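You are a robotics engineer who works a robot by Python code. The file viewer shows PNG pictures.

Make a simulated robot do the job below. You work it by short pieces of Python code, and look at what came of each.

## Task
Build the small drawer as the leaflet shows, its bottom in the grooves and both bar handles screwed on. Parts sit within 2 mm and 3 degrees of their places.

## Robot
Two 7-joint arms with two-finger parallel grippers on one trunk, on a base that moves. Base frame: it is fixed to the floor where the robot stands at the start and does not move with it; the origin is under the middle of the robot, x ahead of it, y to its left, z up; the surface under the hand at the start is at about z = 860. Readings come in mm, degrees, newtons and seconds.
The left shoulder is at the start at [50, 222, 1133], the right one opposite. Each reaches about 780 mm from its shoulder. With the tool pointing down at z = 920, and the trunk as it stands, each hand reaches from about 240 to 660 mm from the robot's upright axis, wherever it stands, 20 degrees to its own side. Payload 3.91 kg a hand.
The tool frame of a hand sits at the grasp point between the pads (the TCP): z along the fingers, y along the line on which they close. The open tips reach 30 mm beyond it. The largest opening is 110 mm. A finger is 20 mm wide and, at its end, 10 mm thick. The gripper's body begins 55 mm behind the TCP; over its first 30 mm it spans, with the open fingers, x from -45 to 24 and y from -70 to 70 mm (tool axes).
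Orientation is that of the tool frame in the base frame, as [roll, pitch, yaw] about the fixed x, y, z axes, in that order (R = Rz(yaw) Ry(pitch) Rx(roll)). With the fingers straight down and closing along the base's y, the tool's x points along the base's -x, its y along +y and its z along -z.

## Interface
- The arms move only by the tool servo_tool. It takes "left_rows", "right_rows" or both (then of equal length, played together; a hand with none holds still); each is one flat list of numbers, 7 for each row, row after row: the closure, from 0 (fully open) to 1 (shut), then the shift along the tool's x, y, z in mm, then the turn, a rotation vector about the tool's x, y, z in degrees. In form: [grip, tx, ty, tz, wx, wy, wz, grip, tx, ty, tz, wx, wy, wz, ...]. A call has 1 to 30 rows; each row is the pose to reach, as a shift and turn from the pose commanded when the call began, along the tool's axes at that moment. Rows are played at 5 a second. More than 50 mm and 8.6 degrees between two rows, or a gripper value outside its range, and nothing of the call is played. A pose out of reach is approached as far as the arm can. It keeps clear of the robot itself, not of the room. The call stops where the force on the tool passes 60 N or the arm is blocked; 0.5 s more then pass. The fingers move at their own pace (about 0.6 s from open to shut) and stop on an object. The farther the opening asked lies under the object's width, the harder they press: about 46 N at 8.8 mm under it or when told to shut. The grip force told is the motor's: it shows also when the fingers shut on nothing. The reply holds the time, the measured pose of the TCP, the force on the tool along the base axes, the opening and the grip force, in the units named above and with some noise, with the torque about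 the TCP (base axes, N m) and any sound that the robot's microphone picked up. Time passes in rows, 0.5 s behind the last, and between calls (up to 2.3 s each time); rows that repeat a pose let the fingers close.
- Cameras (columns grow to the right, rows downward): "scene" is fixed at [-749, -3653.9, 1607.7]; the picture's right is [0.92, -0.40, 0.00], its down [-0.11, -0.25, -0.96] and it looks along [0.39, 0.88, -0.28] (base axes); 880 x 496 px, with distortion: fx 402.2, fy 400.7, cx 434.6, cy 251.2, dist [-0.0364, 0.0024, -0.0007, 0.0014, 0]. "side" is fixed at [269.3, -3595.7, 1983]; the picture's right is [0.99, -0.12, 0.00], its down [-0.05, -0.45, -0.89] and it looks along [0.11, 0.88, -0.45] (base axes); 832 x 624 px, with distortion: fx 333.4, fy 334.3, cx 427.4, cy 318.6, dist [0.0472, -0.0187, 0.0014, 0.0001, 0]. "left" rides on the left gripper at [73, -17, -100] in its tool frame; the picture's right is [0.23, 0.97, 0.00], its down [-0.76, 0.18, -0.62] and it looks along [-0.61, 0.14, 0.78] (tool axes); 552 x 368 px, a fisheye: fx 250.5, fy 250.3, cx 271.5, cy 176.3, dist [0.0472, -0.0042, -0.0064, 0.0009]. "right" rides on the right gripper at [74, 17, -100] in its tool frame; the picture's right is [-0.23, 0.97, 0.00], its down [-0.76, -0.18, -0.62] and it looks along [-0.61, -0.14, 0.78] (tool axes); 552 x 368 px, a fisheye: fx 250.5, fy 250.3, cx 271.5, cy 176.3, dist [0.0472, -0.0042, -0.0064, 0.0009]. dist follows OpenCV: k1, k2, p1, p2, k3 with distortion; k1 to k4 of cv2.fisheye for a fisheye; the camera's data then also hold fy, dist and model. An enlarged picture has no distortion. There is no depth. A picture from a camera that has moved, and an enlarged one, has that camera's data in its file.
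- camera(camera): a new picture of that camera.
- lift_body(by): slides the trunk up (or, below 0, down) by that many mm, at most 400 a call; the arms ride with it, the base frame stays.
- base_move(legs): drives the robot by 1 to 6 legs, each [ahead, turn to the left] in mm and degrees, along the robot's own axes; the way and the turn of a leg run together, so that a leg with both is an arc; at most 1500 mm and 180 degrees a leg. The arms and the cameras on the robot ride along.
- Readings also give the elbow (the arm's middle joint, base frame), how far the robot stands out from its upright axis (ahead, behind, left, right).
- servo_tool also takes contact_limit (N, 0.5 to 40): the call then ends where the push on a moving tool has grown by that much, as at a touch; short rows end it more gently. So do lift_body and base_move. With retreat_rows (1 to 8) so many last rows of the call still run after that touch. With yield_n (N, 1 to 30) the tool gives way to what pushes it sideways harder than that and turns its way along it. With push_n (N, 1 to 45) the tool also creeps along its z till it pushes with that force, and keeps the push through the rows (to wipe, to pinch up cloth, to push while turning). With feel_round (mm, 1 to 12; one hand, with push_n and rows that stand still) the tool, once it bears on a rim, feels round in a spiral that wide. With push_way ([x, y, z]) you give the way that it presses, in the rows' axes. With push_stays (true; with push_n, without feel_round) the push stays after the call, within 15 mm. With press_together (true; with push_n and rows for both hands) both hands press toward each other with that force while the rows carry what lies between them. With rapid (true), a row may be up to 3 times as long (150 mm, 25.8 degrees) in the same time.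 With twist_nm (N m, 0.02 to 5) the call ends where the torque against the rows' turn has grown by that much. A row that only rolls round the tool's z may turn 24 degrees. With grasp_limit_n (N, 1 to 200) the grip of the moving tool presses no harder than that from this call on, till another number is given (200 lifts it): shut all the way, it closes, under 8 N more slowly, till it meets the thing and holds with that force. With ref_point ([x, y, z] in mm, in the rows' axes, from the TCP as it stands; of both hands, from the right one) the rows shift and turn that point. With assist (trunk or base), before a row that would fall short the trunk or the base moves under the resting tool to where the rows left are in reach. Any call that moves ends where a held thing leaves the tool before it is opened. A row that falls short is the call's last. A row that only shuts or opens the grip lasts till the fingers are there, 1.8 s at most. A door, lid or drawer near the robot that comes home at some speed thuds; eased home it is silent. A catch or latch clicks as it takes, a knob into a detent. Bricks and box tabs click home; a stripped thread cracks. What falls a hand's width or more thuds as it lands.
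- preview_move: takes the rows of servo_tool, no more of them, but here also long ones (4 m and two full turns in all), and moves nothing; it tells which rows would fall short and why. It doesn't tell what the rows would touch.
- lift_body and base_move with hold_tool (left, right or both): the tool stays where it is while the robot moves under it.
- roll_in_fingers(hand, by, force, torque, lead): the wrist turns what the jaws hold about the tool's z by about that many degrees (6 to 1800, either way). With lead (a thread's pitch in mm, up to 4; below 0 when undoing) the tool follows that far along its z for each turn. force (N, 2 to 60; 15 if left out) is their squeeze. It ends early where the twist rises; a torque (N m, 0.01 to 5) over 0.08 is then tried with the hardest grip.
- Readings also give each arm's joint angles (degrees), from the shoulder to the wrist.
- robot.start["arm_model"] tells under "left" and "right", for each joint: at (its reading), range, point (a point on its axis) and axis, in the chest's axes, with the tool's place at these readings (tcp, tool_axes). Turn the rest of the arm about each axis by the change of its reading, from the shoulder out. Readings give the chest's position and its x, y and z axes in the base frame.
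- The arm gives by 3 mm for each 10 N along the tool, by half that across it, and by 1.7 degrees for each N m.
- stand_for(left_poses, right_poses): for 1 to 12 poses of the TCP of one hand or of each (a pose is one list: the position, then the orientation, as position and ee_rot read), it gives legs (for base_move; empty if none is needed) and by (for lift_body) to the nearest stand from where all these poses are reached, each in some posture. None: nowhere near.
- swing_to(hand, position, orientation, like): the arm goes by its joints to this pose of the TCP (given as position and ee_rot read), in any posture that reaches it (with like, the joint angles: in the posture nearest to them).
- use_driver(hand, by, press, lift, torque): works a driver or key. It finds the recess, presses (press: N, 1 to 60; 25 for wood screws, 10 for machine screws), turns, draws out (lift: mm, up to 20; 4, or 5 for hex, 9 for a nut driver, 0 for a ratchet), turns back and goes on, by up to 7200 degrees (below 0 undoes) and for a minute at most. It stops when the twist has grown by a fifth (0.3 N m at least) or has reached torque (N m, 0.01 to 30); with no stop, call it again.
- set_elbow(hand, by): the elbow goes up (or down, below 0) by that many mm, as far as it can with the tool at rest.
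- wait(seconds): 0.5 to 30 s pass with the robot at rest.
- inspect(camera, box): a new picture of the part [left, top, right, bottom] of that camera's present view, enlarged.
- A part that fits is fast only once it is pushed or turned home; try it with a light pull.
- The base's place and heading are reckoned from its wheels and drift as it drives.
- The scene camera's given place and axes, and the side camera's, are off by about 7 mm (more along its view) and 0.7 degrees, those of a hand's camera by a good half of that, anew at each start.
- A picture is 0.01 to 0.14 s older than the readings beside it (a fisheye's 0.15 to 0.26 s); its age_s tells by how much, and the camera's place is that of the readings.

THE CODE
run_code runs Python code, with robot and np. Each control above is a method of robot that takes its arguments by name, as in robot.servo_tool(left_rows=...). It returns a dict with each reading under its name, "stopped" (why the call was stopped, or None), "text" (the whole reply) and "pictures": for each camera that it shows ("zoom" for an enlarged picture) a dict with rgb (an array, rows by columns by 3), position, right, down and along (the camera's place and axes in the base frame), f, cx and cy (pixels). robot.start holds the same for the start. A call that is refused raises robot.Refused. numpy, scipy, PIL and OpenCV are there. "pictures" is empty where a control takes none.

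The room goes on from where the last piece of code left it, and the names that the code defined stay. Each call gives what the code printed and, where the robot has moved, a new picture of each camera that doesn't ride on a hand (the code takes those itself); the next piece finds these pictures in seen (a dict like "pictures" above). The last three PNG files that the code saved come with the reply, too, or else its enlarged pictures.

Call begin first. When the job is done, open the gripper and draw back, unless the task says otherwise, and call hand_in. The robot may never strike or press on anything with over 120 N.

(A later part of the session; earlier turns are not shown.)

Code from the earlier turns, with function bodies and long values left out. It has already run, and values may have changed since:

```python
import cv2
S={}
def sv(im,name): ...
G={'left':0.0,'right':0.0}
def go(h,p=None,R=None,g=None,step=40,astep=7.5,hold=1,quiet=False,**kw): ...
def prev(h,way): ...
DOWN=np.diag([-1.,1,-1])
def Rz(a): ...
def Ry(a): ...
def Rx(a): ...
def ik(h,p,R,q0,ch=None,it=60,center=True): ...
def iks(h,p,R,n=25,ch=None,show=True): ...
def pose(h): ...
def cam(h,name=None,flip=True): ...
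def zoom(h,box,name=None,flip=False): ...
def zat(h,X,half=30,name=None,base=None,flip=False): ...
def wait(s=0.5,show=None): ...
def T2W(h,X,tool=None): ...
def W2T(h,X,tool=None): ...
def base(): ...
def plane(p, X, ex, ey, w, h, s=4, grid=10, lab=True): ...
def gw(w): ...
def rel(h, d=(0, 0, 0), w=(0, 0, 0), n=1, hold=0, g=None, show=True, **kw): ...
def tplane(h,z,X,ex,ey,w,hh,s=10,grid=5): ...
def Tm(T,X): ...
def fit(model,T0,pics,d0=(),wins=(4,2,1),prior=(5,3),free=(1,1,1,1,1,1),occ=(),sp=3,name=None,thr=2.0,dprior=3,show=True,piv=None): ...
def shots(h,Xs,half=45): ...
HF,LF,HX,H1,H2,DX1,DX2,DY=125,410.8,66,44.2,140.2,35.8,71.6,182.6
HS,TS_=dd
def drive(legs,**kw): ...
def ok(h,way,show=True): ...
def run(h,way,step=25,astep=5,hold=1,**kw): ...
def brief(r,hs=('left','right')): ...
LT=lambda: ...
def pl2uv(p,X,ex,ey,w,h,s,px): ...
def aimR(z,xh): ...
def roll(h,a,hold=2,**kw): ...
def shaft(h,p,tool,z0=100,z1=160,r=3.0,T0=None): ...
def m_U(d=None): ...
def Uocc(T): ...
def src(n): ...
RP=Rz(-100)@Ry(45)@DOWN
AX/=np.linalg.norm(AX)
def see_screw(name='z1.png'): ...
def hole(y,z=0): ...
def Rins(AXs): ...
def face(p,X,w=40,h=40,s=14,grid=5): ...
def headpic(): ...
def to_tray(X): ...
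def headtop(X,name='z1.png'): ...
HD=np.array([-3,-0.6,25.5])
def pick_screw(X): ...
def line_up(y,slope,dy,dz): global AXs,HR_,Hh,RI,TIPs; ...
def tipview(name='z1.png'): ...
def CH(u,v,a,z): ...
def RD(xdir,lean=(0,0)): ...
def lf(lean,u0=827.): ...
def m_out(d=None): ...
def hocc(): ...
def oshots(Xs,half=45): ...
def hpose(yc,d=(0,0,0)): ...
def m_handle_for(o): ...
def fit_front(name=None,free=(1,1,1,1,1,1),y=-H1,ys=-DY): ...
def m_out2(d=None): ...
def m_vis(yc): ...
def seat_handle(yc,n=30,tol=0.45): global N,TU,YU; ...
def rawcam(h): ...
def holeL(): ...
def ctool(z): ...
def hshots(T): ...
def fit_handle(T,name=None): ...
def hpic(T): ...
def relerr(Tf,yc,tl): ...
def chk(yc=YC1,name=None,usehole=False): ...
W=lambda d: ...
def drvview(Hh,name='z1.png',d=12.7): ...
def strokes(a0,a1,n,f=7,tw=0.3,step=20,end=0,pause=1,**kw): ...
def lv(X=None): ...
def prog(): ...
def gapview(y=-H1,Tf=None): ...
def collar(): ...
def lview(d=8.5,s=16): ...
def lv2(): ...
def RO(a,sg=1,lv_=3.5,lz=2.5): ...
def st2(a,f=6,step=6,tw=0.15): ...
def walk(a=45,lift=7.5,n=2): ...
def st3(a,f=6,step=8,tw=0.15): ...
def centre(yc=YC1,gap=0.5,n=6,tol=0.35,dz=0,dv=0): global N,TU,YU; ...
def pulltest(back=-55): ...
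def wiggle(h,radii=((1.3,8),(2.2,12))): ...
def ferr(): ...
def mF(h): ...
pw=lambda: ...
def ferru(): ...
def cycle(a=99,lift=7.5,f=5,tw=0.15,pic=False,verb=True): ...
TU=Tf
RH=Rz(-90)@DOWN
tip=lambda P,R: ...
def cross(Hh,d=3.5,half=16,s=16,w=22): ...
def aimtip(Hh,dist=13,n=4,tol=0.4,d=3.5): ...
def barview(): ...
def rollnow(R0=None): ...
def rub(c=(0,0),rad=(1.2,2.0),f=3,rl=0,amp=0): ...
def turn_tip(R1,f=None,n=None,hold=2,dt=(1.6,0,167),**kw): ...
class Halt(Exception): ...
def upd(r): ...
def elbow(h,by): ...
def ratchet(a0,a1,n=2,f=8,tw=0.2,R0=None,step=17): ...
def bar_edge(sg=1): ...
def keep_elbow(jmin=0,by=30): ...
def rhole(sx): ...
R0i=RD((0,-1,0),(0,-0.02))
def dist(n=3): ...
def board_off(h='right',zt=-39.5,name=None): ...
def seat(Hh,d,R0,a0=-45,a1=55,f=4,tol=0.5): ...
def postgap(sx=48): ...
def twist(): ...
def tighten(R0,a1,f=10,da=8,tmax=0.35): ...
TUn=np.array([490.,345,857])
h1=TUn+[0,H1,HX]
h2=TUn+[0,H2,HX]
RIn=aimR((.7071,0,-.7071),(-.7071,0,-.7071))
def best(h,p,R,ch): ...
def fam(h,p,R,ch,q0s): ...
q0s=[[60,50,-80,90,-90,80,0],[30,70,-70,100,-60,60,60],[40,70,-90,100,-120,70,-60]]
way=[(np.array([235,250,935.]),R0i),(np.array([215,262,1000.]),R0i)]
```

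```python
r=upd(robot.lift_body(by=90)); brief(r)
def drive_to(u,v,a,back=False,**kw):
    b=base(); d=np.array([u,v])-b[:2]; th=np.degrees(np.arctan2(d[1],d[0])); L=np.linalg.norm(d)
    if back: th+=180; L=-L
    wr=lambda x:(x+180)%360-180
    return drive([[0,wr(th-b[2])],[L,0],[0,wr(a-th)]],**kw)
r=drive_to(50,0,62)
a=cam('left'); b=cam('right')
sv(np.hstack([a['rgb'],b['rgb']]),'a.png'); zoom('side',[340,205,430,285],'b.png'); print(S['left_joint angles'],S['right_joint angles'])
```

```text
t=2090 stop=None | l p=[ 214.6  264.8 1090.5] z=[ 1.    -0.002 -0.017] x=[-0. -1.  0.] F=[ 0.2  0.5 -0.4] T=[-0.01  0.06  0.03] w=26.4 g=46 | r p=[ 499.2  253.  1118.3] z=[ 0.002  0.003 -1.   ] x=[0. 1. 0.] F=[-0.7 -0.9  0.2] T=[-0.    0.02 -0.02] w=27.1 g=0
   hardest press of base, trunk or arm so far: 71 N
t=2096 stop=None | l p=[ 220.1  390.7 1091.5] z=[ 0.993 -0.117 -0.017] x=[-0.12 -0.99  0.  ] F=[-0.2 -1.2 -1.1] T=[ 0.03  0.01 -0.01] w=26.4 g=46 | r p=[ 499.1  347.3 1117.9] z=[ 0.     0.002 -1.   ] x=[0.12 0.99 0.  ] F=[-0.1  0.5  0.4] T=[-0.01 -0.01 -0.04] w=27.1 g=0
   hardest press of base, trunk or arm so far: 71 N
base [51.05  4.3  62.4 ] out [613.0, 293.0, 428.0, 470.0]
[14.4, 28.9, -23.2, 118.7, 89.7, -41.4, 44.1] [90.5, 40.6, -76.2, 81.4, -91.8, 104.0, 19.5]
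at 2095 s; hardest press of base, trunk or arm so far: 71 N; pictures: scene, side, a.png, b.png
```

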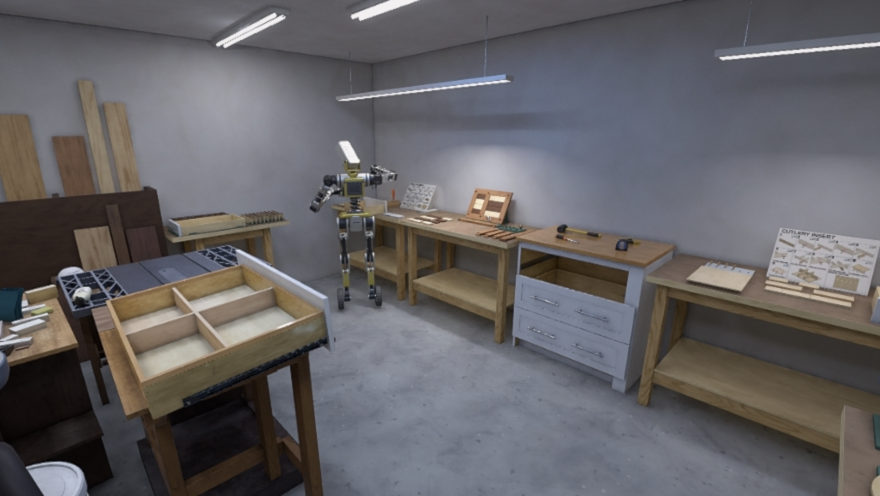

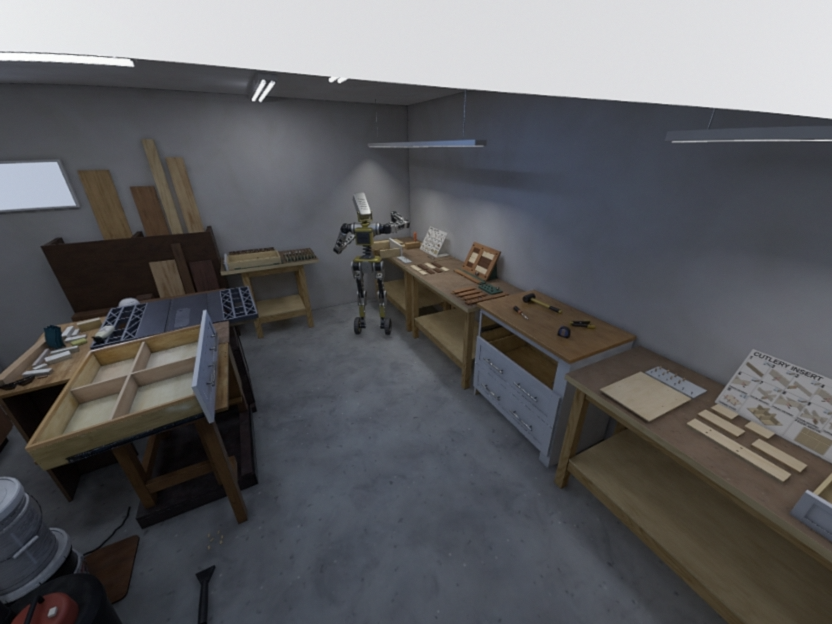

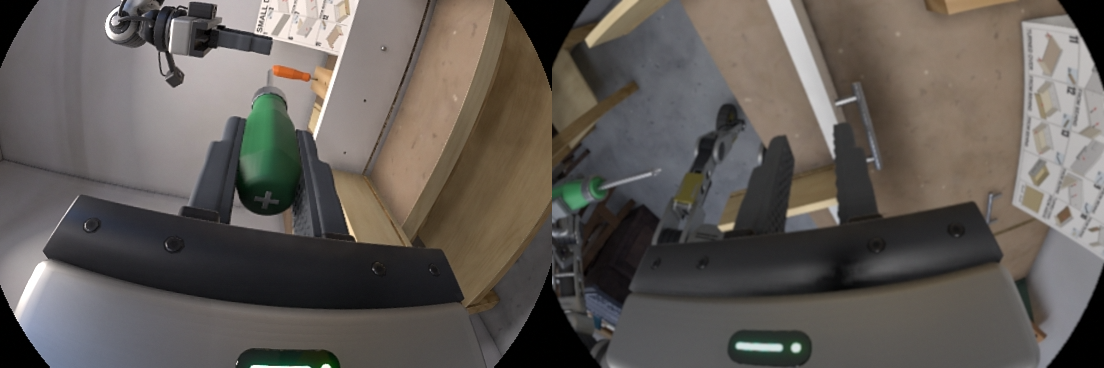

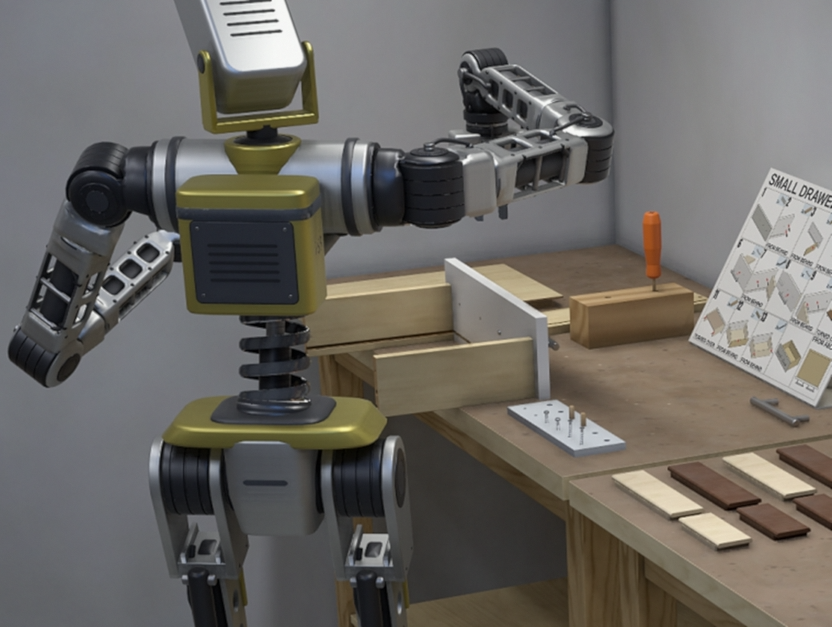

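```python
TU=(TU[0]+[12,-1,0],TU[1])
r=go('right',(470,400,1100),Rz(-90)@Ry(-12)@DOWN,hold=3)
P_=shots('right',[Tm(TU,(HF,60,-9)),Tm(TU,(HF,-60,-9)),Tm(TU,(HS,-DY,60)),Tm(TU,(HS,-DY,200)),Tm(TU,(HF,170,-9))],60)
Tf=fit(m_U,TU,P_,wins=(10,5,2,1),prior=(10,0.6),name='a.png',piv=Tm(TU,(HF,0,-9))); print(Tf)
```

```text
t=2097 stop=None | r p=[ 470.8  398.7 1099.4] z=[ 0.002 -0.21  -0.978] x=[ 0.01  0.98 -0.21] F=[-0.6  0.1  0.6] T=[0.05 0.01 0.04] w=27.1 g=0
   hardest press of base, trunk or arm so far: 71 N
fit n=245 med=0.10 in0.4=75% dx [ -2.67 -29.01 -35.38] dw [-4.22  2.29 -3.54] dims []
(array([481.56, 306.82, 822.81]), array([[ 0.04,  0.06, -1.  ],
       [ 0.08,  1.  ,  0.06],
       [ 1.  , -0.08,  0.04]]))
at 2097 s; hardest press of base, trunk or arm so far: 71 N; pictures: scene, side, a.png
```

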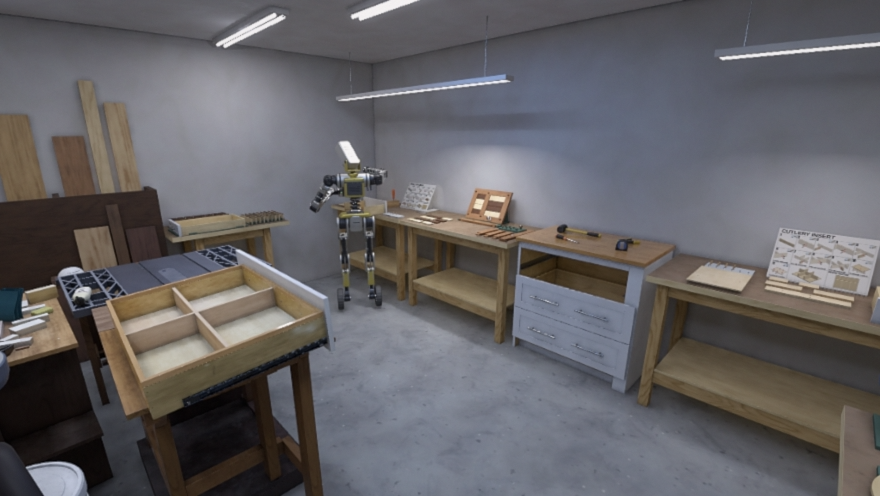

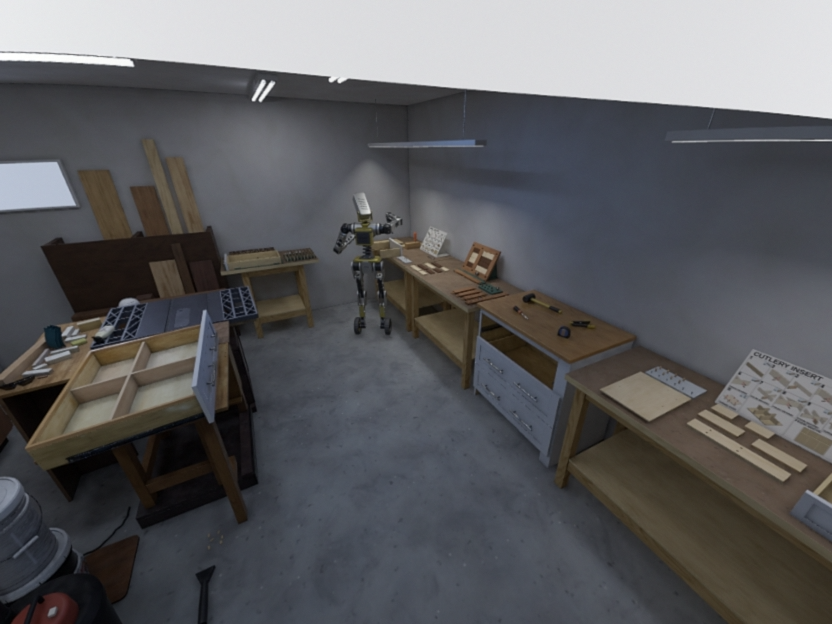

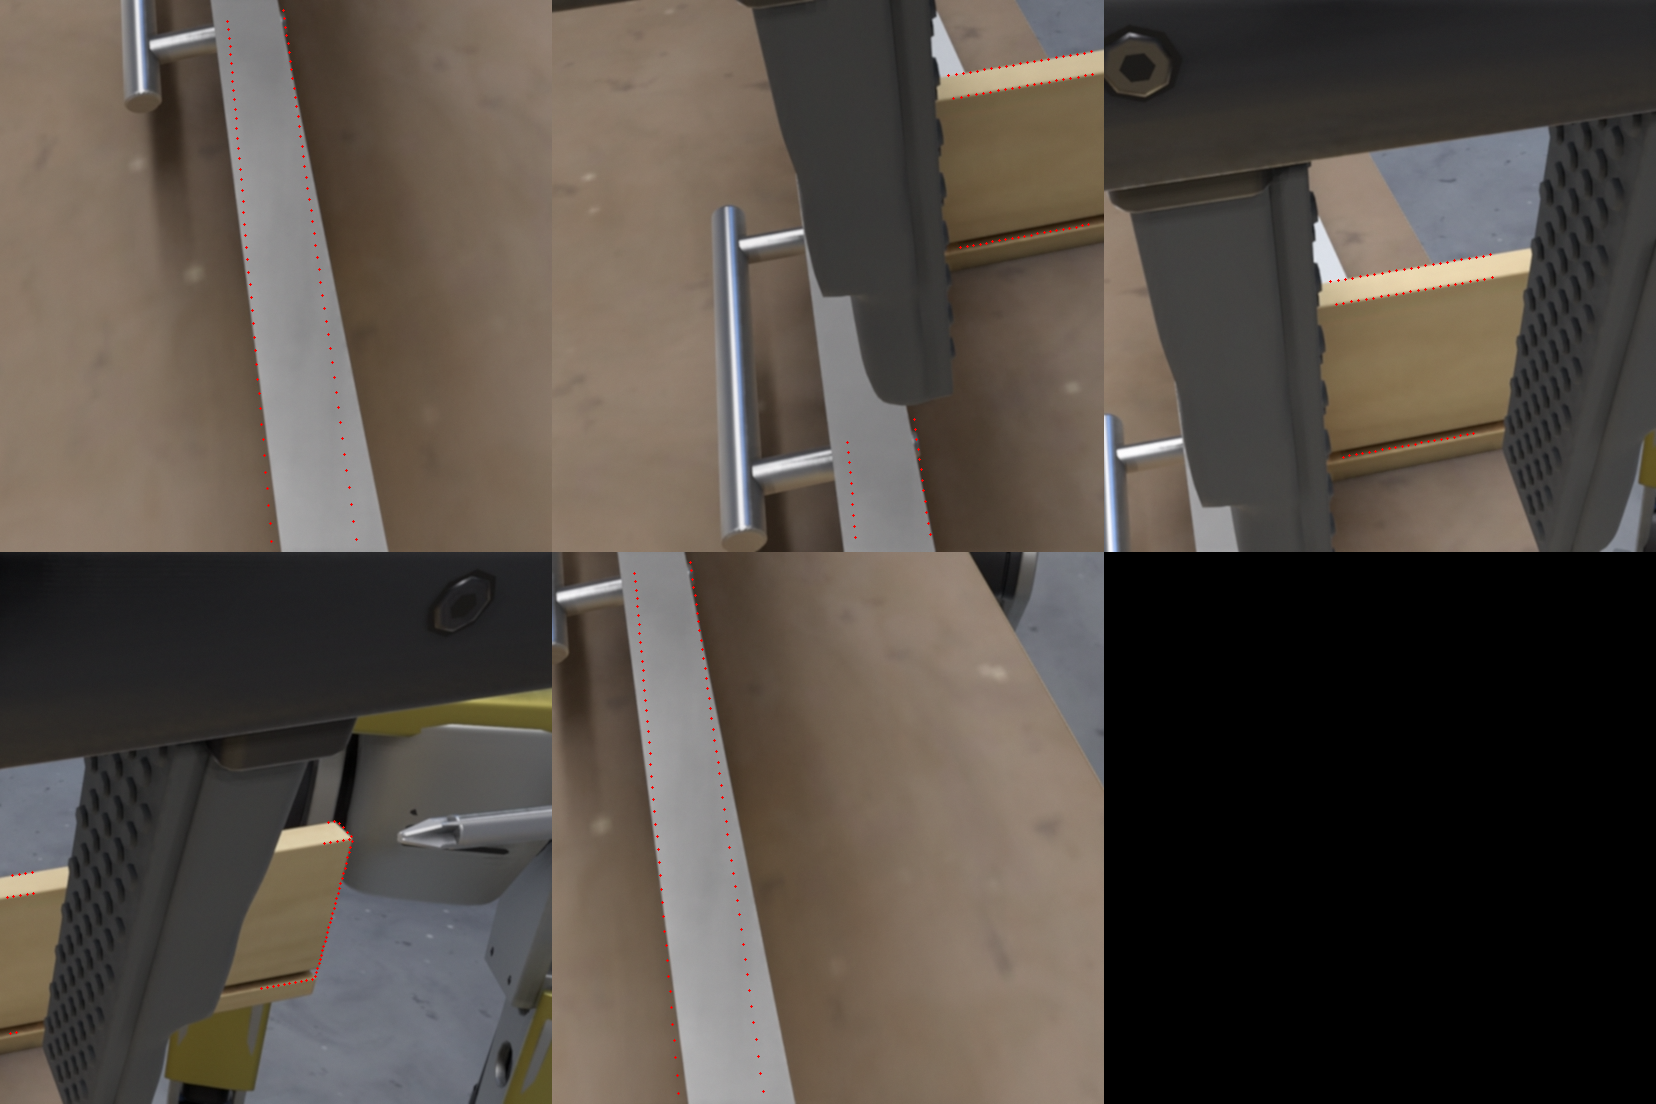

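```python
b=cam('right')
sv(np.hstack([plane(b,(480,345,982),(0,-1,0),(-1,0,0),460,200,2,20),plane(b,(400,345,946),(0,-1,0),(-1,0,0),460,400,1,20)[:, :460]]) if False else plane(b,(480,345,982),(0,-1,0),(-1,0,0),460,200,3,20),'b.png')
T0=(np.array([497,340,857.5]),Ry(-90))
for T0 in [(np.array([u_,v_,857.5]),Ry(-90)) for u_,v_ in ((490,344),(498,344),(498,336))]:
    Tf=fit(m_U,T0,P_,wins=(7,4,2,1),prior=(10,2),free=(1,1,0,0,0,1),name='a.png',piv=Tm(TU,(HF,0,-9))); print(Tf[0])
```

```text
fit n=349 med=0.08 in0.4=98% dx [-1.24  0.64  0.  ] dw [ 0.    0.   -0.12] dims []
[488.76 344.66 857.5 ]
fit n=191 med=0.09 in0.4=97% dx [5.83 0.64 0.  ] dw [ 0.    0.   -0.13] dims []
[503.83 344.64 857.5 ]
fit n=247 med=0.16 in0.4=74% dx [ 8.96 -4.8   0.  ] dw [0.   0.   0.01] dims []
[506.96 331.2  857.5 ]
at 2097 s; hardest press of base, trunk or arm so far: 71 N; pictures: b.png, a.png
```

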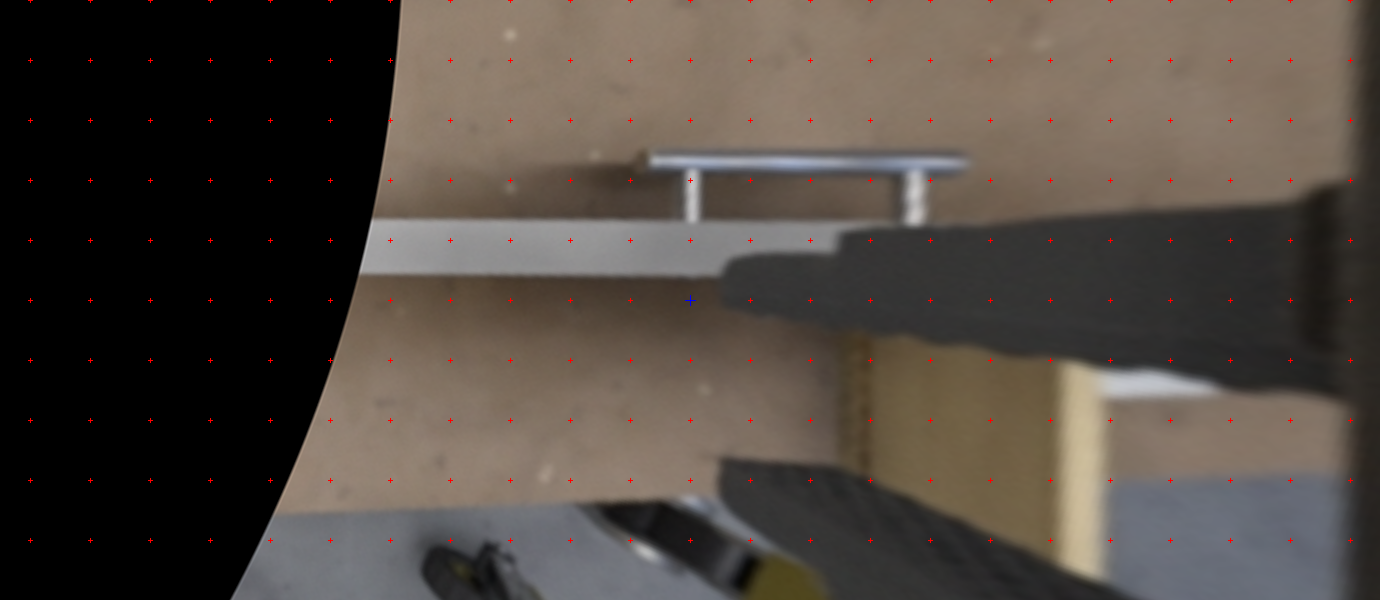

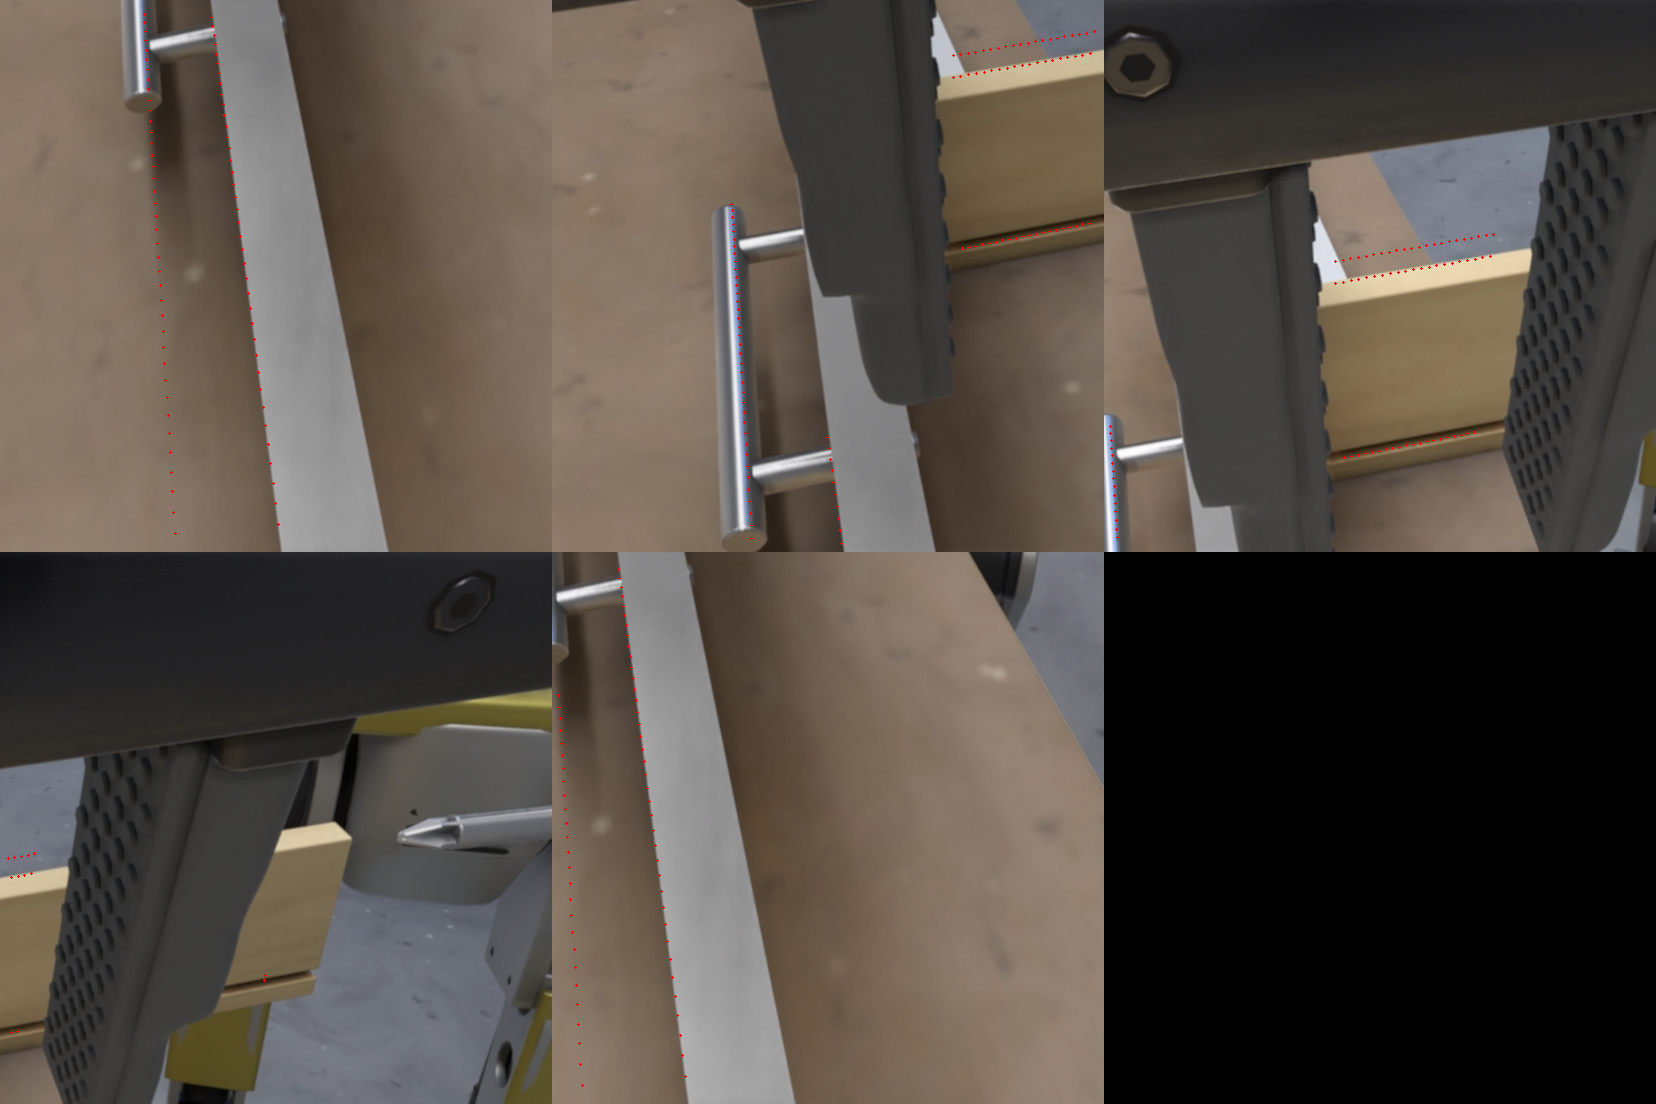

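```python
TU=fit(m_U,(np.array([490,344,857.5]),Ry(-90)),P_,wins=(3,2,1),prior=(10,2),free=(1,1,0,0,0,1),piv=Tm(TU,(HF,0,-9))); N=-TU[1][:,2]; YU=TU[1][:,1]
RP=Rz(-40)@Ry(45)@DOWN
X=np.array([452,-8,884.7])
G['right']=gw(18)
way=[((520,200,1090),Rz(-75)@DOWN),((520,20,1030),Rz(-50)@Ry(25)@DOWN),(X-RP@HD+[0,0,60],RP)]
if ok('right',way+[(X-RP@HD,RP)]): run('right',way,hold=1)
r=wait(0.5)
b=cam('right','a.png'); z=zat('right',X+[10,-50,0],70,base=b)
sv(plane(z,X+[10,-50,1.6],(0,-1,0),(-1,0,0),200,100,6,10),'b.png')
```

```text
fit n=349 med=0.08 in0.4=98% dx [-1.24  0.64  0.  ] dw [ 0.    0.   -0.12] dims []
every row is in reach
t=2102 stop=None | r p=[465.8 -19.3 966.2] z=[-0.545  0.454 -0.705] x=[-0.54  0.45  0.71] F=[-1.2 -0.4 -0.6] T=[-0.03  0.01 -0.01] w=18.1 g=0
   hardest press of base, trunk or arm so far: 71 N
[97.8, 128.8, -121.4, 119.5, -59.7, 71.7, -99.0]
at 2103 s; hardest press of base, trunk or arm so far: 71 N; pictures: scene, side, a.png, b.png
```

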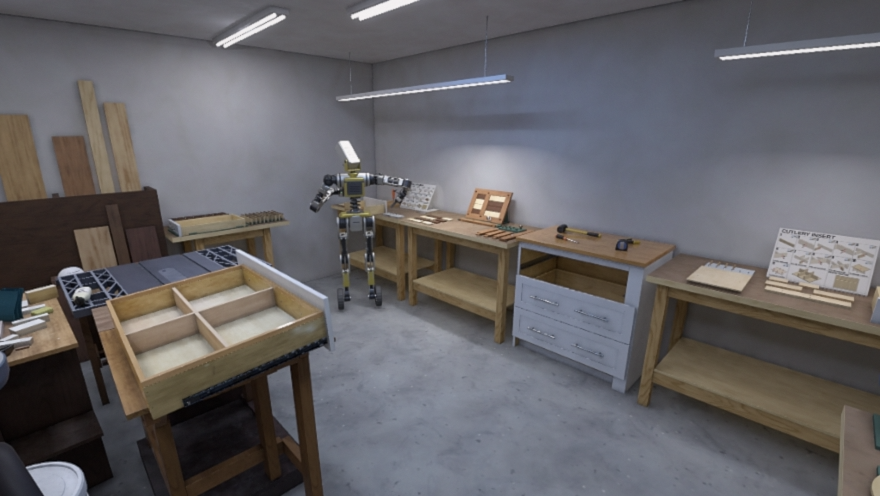

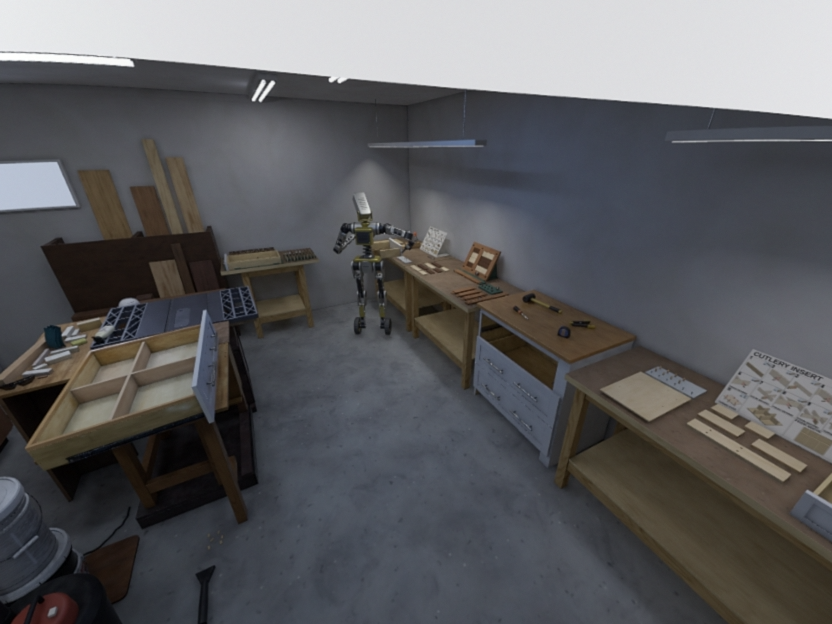

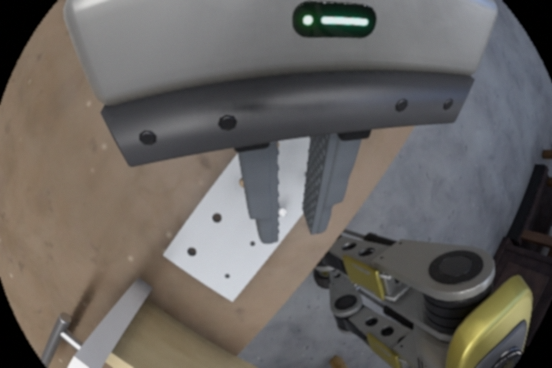

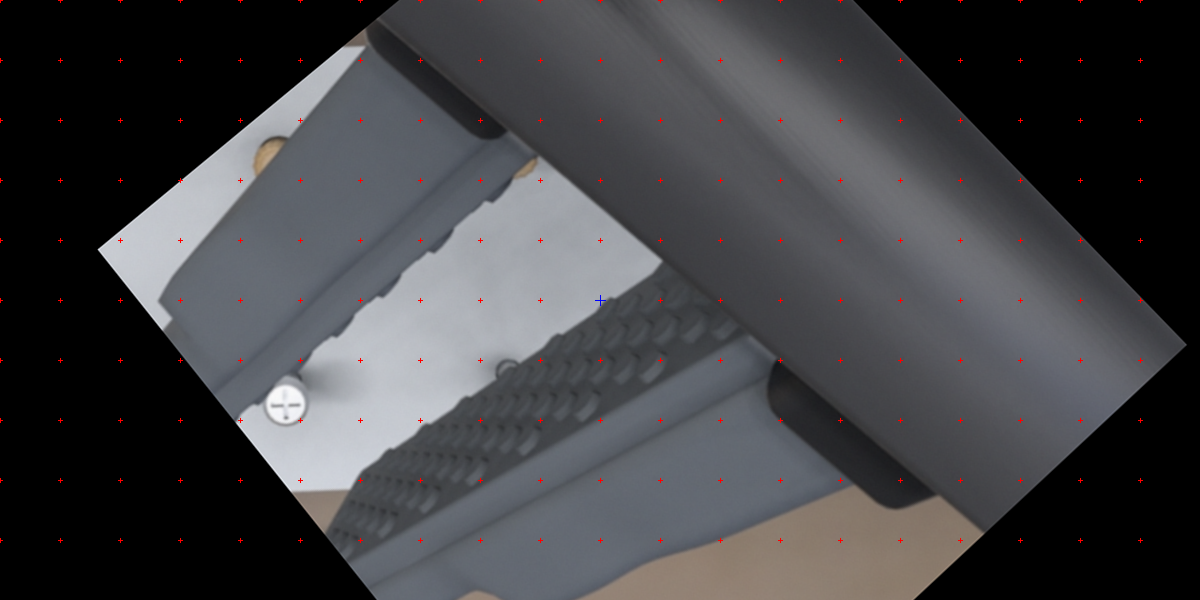

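```python
X=np.array([444.5,-5.7,884.7])
go('right',X-RP@HD+[0,0,25],RP,hold=1,quiet=True)
Y=headtop(X,'a.png'); print(S['right_joint angles'])
```

```text
tries 0 t=2104 stop=None | r p=[456.8 -14.5 914.3] z=[-0.543  0.458 -0.703] x=[-0.53  0.46  0.71] F=[-0.4 -0.2  0.4] T=[ 0.01  0.01 -0.02] w=18.1 g=0
   hardest press of base, trunk or arm so far: 71 N
head [444.1   -7.55 884.7 ] dia 6.1745552062988285
[99.5, 125.0, -132.8, 116.4, -61.3, 62.9, -103.1]
at 2105 s; hardest press of base, trunk or arm so far: 71 N; pictures: scene, side, a.png
```

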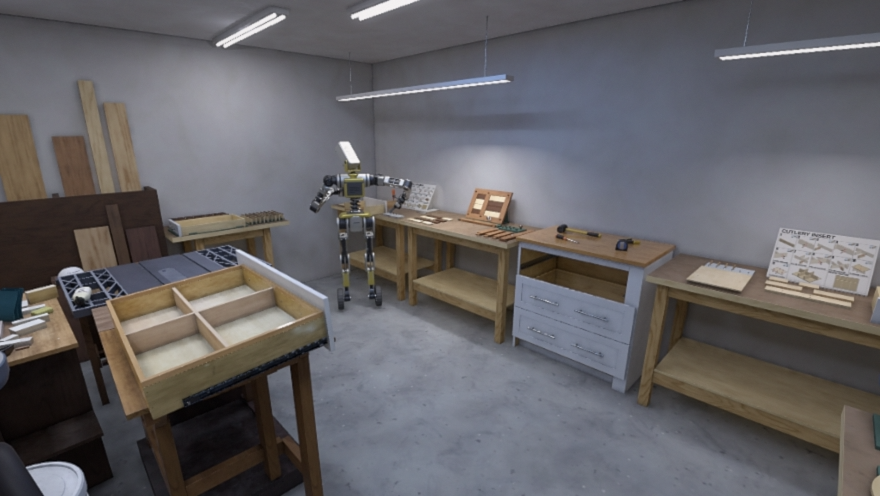

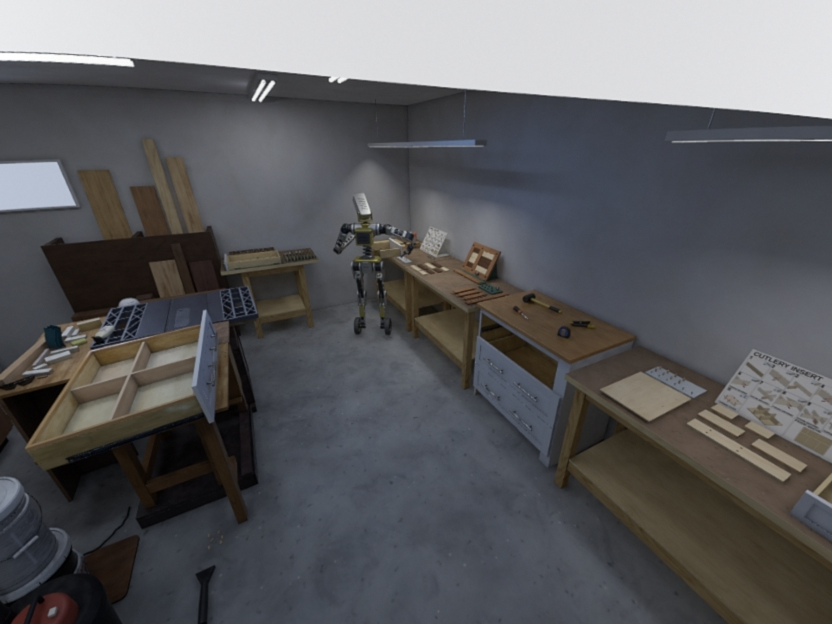

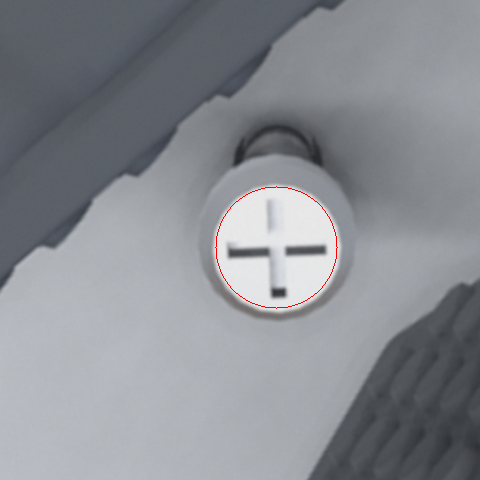

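```python
pick_screw(Y)
AX=np.array([-.7071,0,.7071]); up=np.array([-AX[2],0,AX[0]])
def tip_pic(L=26.5,name=None):
    b=cam('right'); tl=ctool(b); X=Tm(tl,HD+AX*L); z=zat('right',X,20,base=b); ey=tl[1]@np.array([0,1.,0]); eu=tl[1]@up
    a=plane(z,X,-ey,-eu,20,20,27,1); h=plane(z,Tm(tl,HD-AX*1.55),-ey,-eu,20,20,27,1); im=np.hstack([a,h])
    if name: sv(im,name)
    return im
tip_pic(name='a.png'); print(up,S['right_gripper_width'])
```

```text
tries 1 t=2106 stop=None | r p=[456.5 -17.  904.2] z=[-0.54   0.457 -0.707] x=[-0.54  0.45  0.71] F=[-0.   0.2  0.6] T=[-0.03  0.    0.  ] w=18.1 g=0
   hardest press of base, trunk or arm so far: 71 N
t=2107 stop=None | r p=[456.5 -17.  904.2] z=[-0.54   0.457 -0.707] x=[-0.54  0.45  0.71] F=[-0.2 -1.  -1. ] T=[ 0.   -0.02  0.01] w=6.4 g=46
   hardest press of base, trunk or arm so far: 71 N
t=2110 stop=None | r p=[456.1 -16.9 960.7] z=[-0.54   0.457 -0.707] x=[-0.54  0.45  0.71] F=[1.6 0.5 0.4] T=[-0.01  0.04 -0.02] w=6.4 g=45
   hardest press of base, trunk or arm so far: 71 N
[-0.71  0.   -0.71] 6.4
at 2110 s; hardest press of base, trunk or arm so far: 71 N; pictures: scene, side, a.png
```

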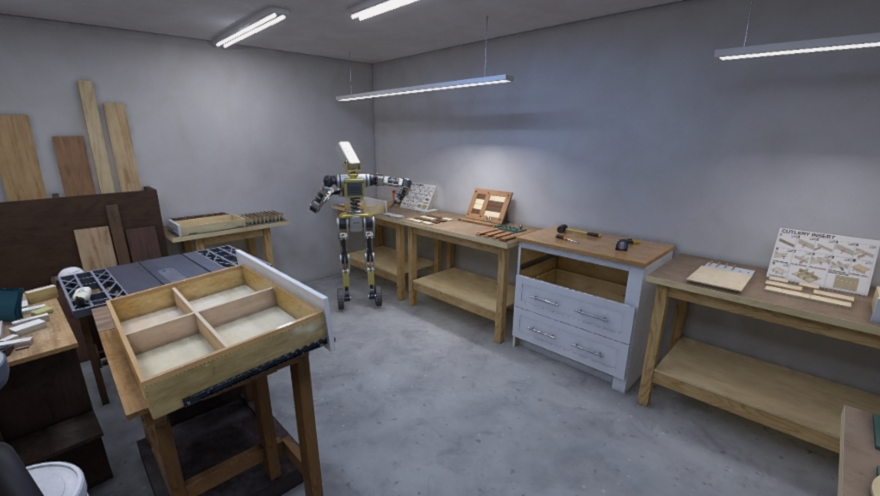

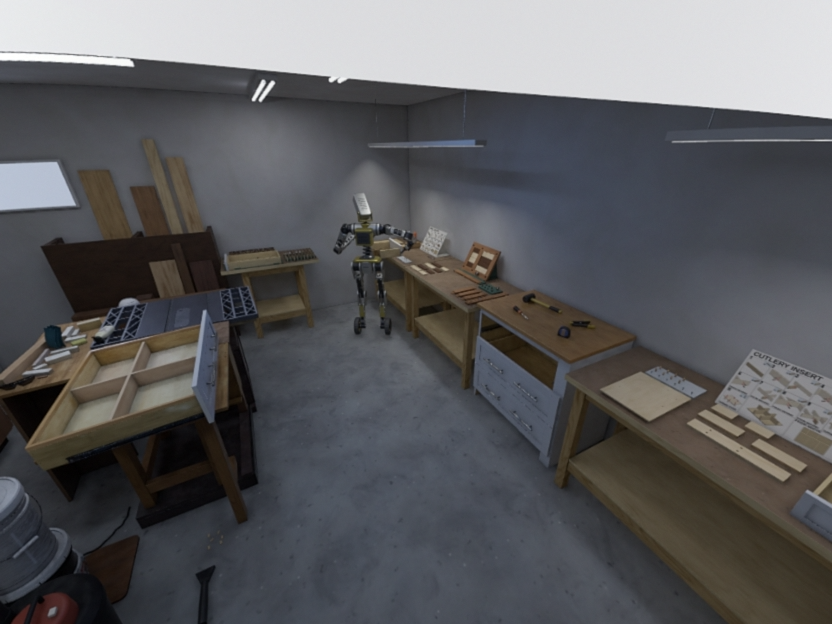

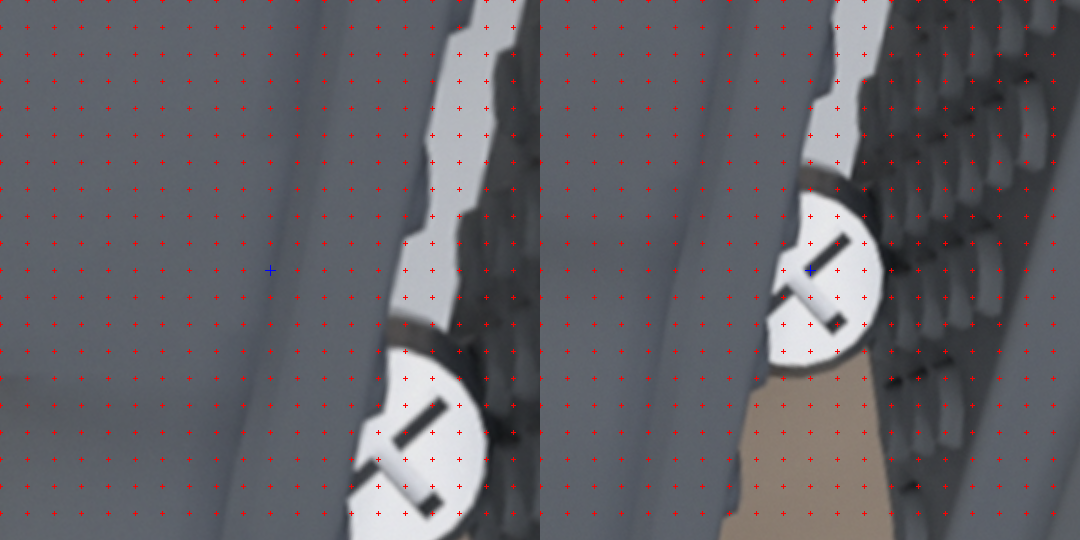

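```python
R=RD((0,-1,0)); r=go('left',(200,470,1110),R,hold=0,quiet=True)
r=roll('left',90); r=roll('left',88); print(S['left_joint angles'])
RL1=Rz(-20)@Ry(-12)@RD((0,1,0))
if ok('left',[((225,560,1110),RL1)]): run('left',[((225,560,1110),RL1)])
RIr=Rx(25)@RIn
Hh=hole(H2)
way=[((500,30,1070),Rz(-55)@Ry(20)@DOWN),((470,200,1090),Rz(-60)@DOWN),((440,290,1070),Rz(-20)@Rx(15)@Ry(-20)@DOWN),((420,350,1030),RIr),(Hh-RIr@(HD+AX*26)-N*15+[0,0,40],RIr),(Hh-RIr@(HD+AX*10),RIr)]
prev('right',way)
```

```text
[18.5, 26.6, -13.2, 111.2, 91.4, -47.2, -134.6]
every row is in reach
t=2115 stop=None | l p=[ 225.9  561.1 1107.8] z=[ 0.918 -0.336  0.211] x=[ 0.34  0.94 -0.  ] F=[-0.8 -0.1  0.2] T=[ 0.01  0.06 -0.03] w=26.4 g=46
   hardest press of base, trunk or arm so far: 71 N
[43.9, 14.1, -10.2, 58.1, 118.0, -79.4, -171.2]
every row is in reach
at 2115 s; hardest press of base, trunk or arm so far: 71 N; pictures: scene, side
```

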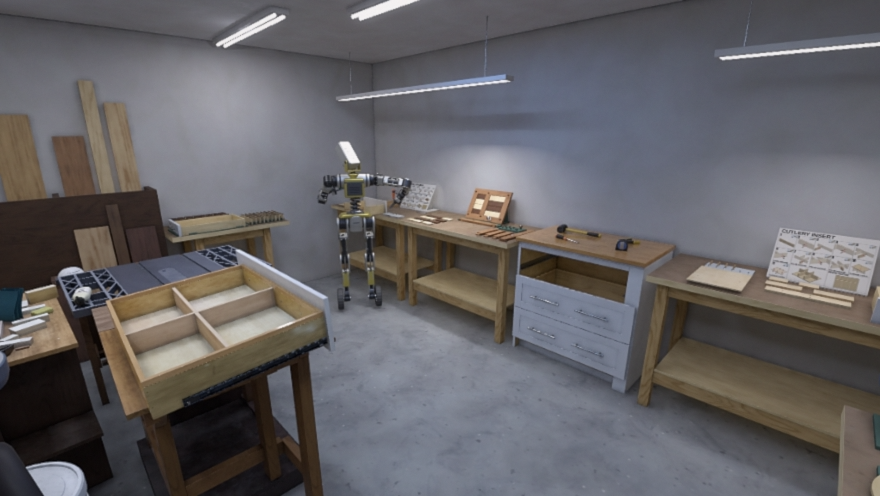

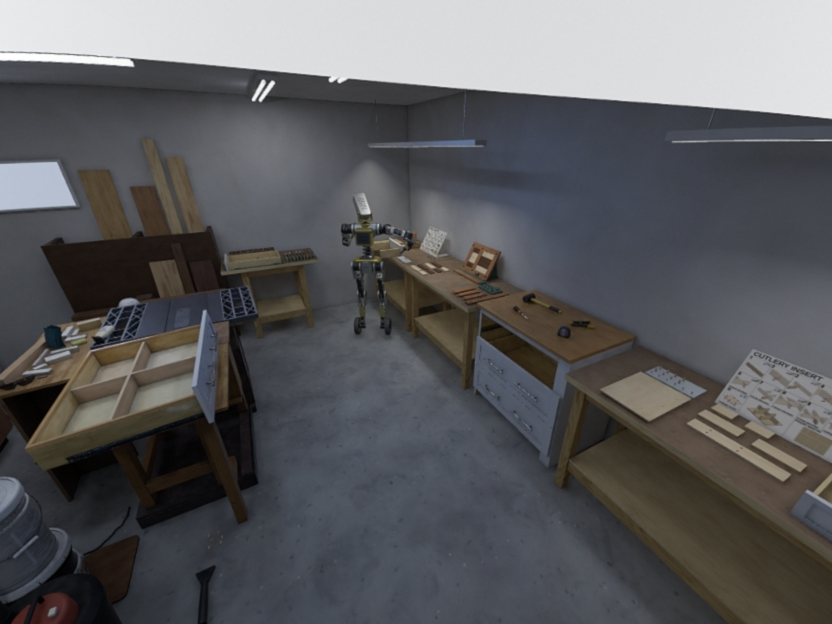

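```python
run('right',way[:4],hold=1); r=go('right',(410,420,1010),RIr,hold=3)
def screw_view(name=None):
    b=cam('left'); X=T2W('right',HD+AX*12); z=zat('left',X,14,base=b); z['tool']=pose('right')
    im=tplane('right',z,HD+AX*12,AX,-up,60,30,16,5); print('view dir in tool',np.round(W2T('right',b['position'])))
    if name: sv(np.hstack([im,cv2.resize(z['rgb'],(480,480))]),name)
    return b
b=screw_view('a.png'); sv(b['rgb'],'b.png')
```

```text
t=2124 stop=None | r p=[ 421.3  351.6 1032.2] z=[ 0.701  0.3   -0.647] x=[-0.71  0.3  -0.63] F=[ 0.  -0.8  0.1] T=[-0.01 -0.02 -0.01] w=6.7 g=46
   hardest press of base, trunk or arm so far: 71 N
[95.6, 26.7, -110.8, 111.8, -132.4, 101.1, -19.8]
t=2125 stop=None | r p=[ 407.7  420.6 1008. ] z=[ 0.71   0.299 -0.638] x=[-0.7   0.3  -0.65] F=[-0.8 -0.1  0.1] T=[-0.01  0.    0.01] w=6.7 g=46
   hardest press of base, trunk or arm so far: 71 N
view dir in tool [ 199.  244. -142.]
at 2125 s; hardest press of base, trunk or arm so far: 71 N; pictures: scene, side, a.png, b.png
```

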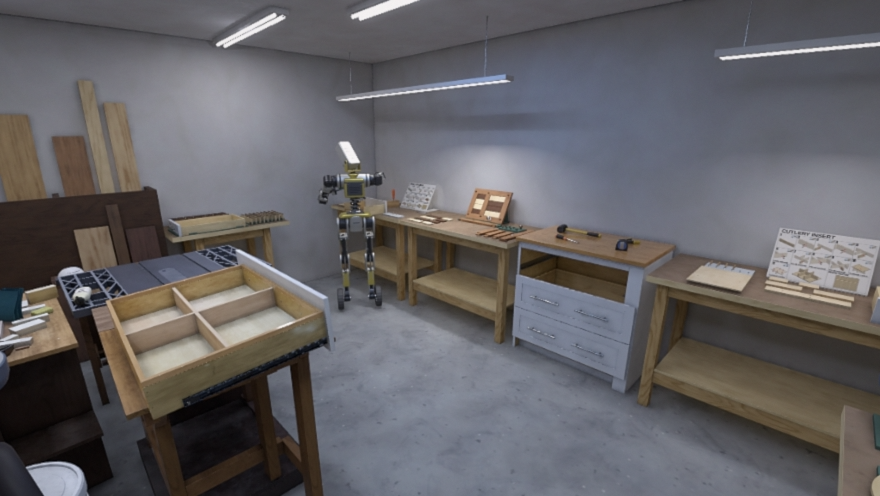

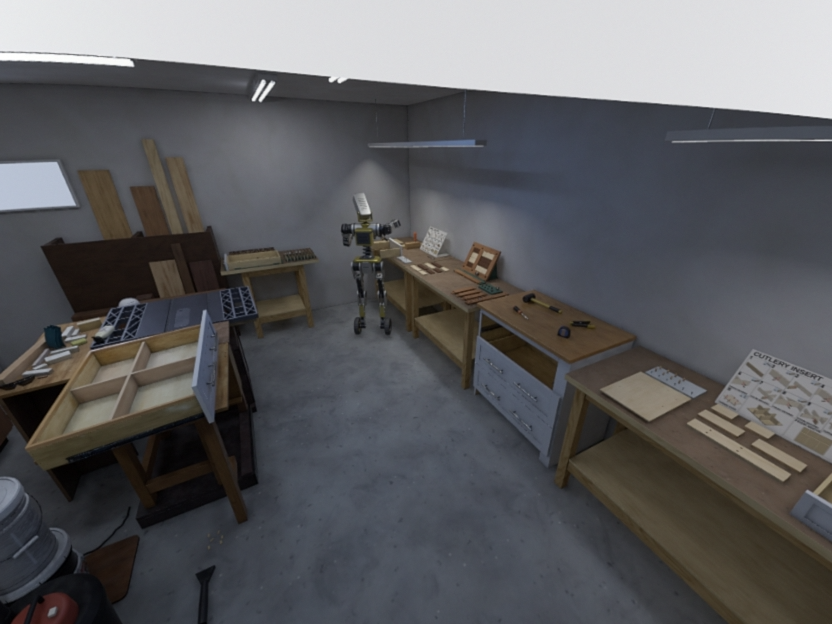

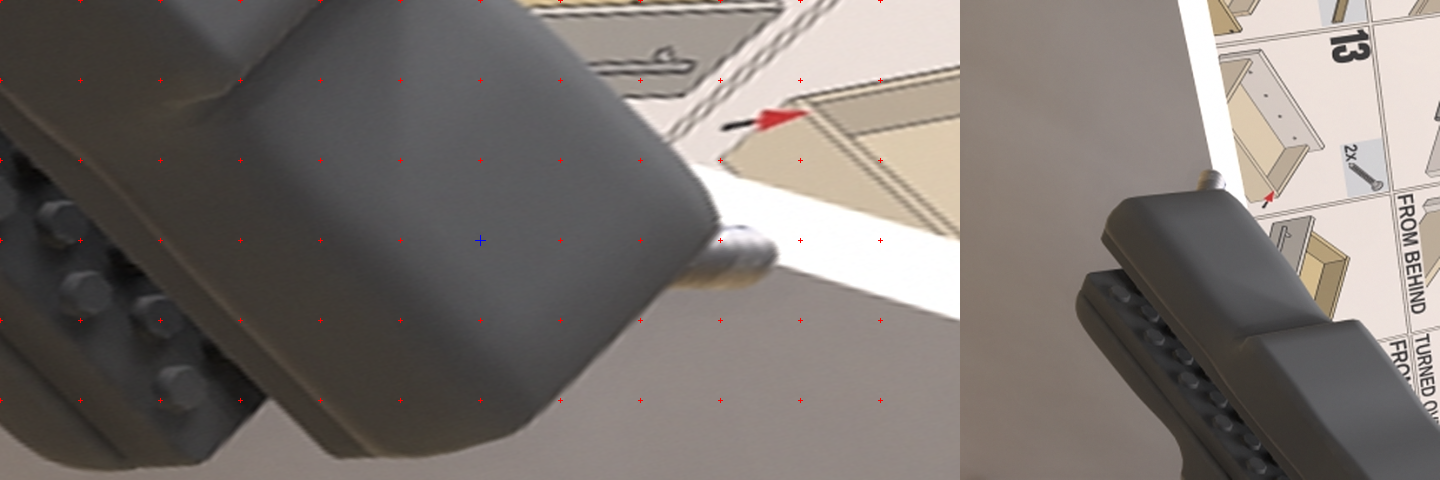

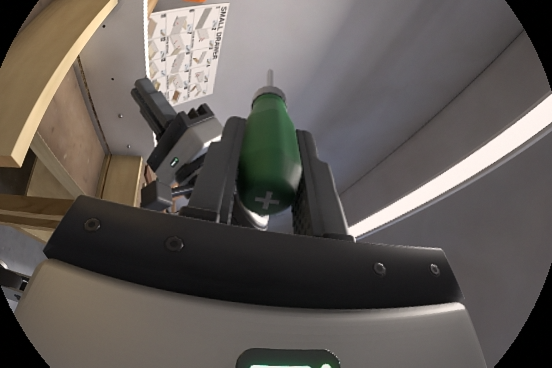

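```python
w2=[((405,420,1020),Rz(42)@RIr)]
if ok('right',w2): run('right',w2,hold=3)
b=screw_view('a.png')
```

```text
every row is in reach
t=2127 stop=None | r p=[ 407.8  419.  1020.8] z=[ 0.327  0.692 -0.643] x=[-0.73 -0.25 -0.64] F=[ 0.4 -0.   0.4] T=[0.02 0.02 0.02] w=6.7 g=46
   hardest press of base, trunk or arm so far: 71 N
[98.3, 34.5, -116.8, 111.4, -147.0, 62.9, -48.3]
view dir in tool [ 83. 330.  53.]
at 2127 s; hardest press of base, trunk or arm so far: 71 N; pictures: scene, side, a.png
```

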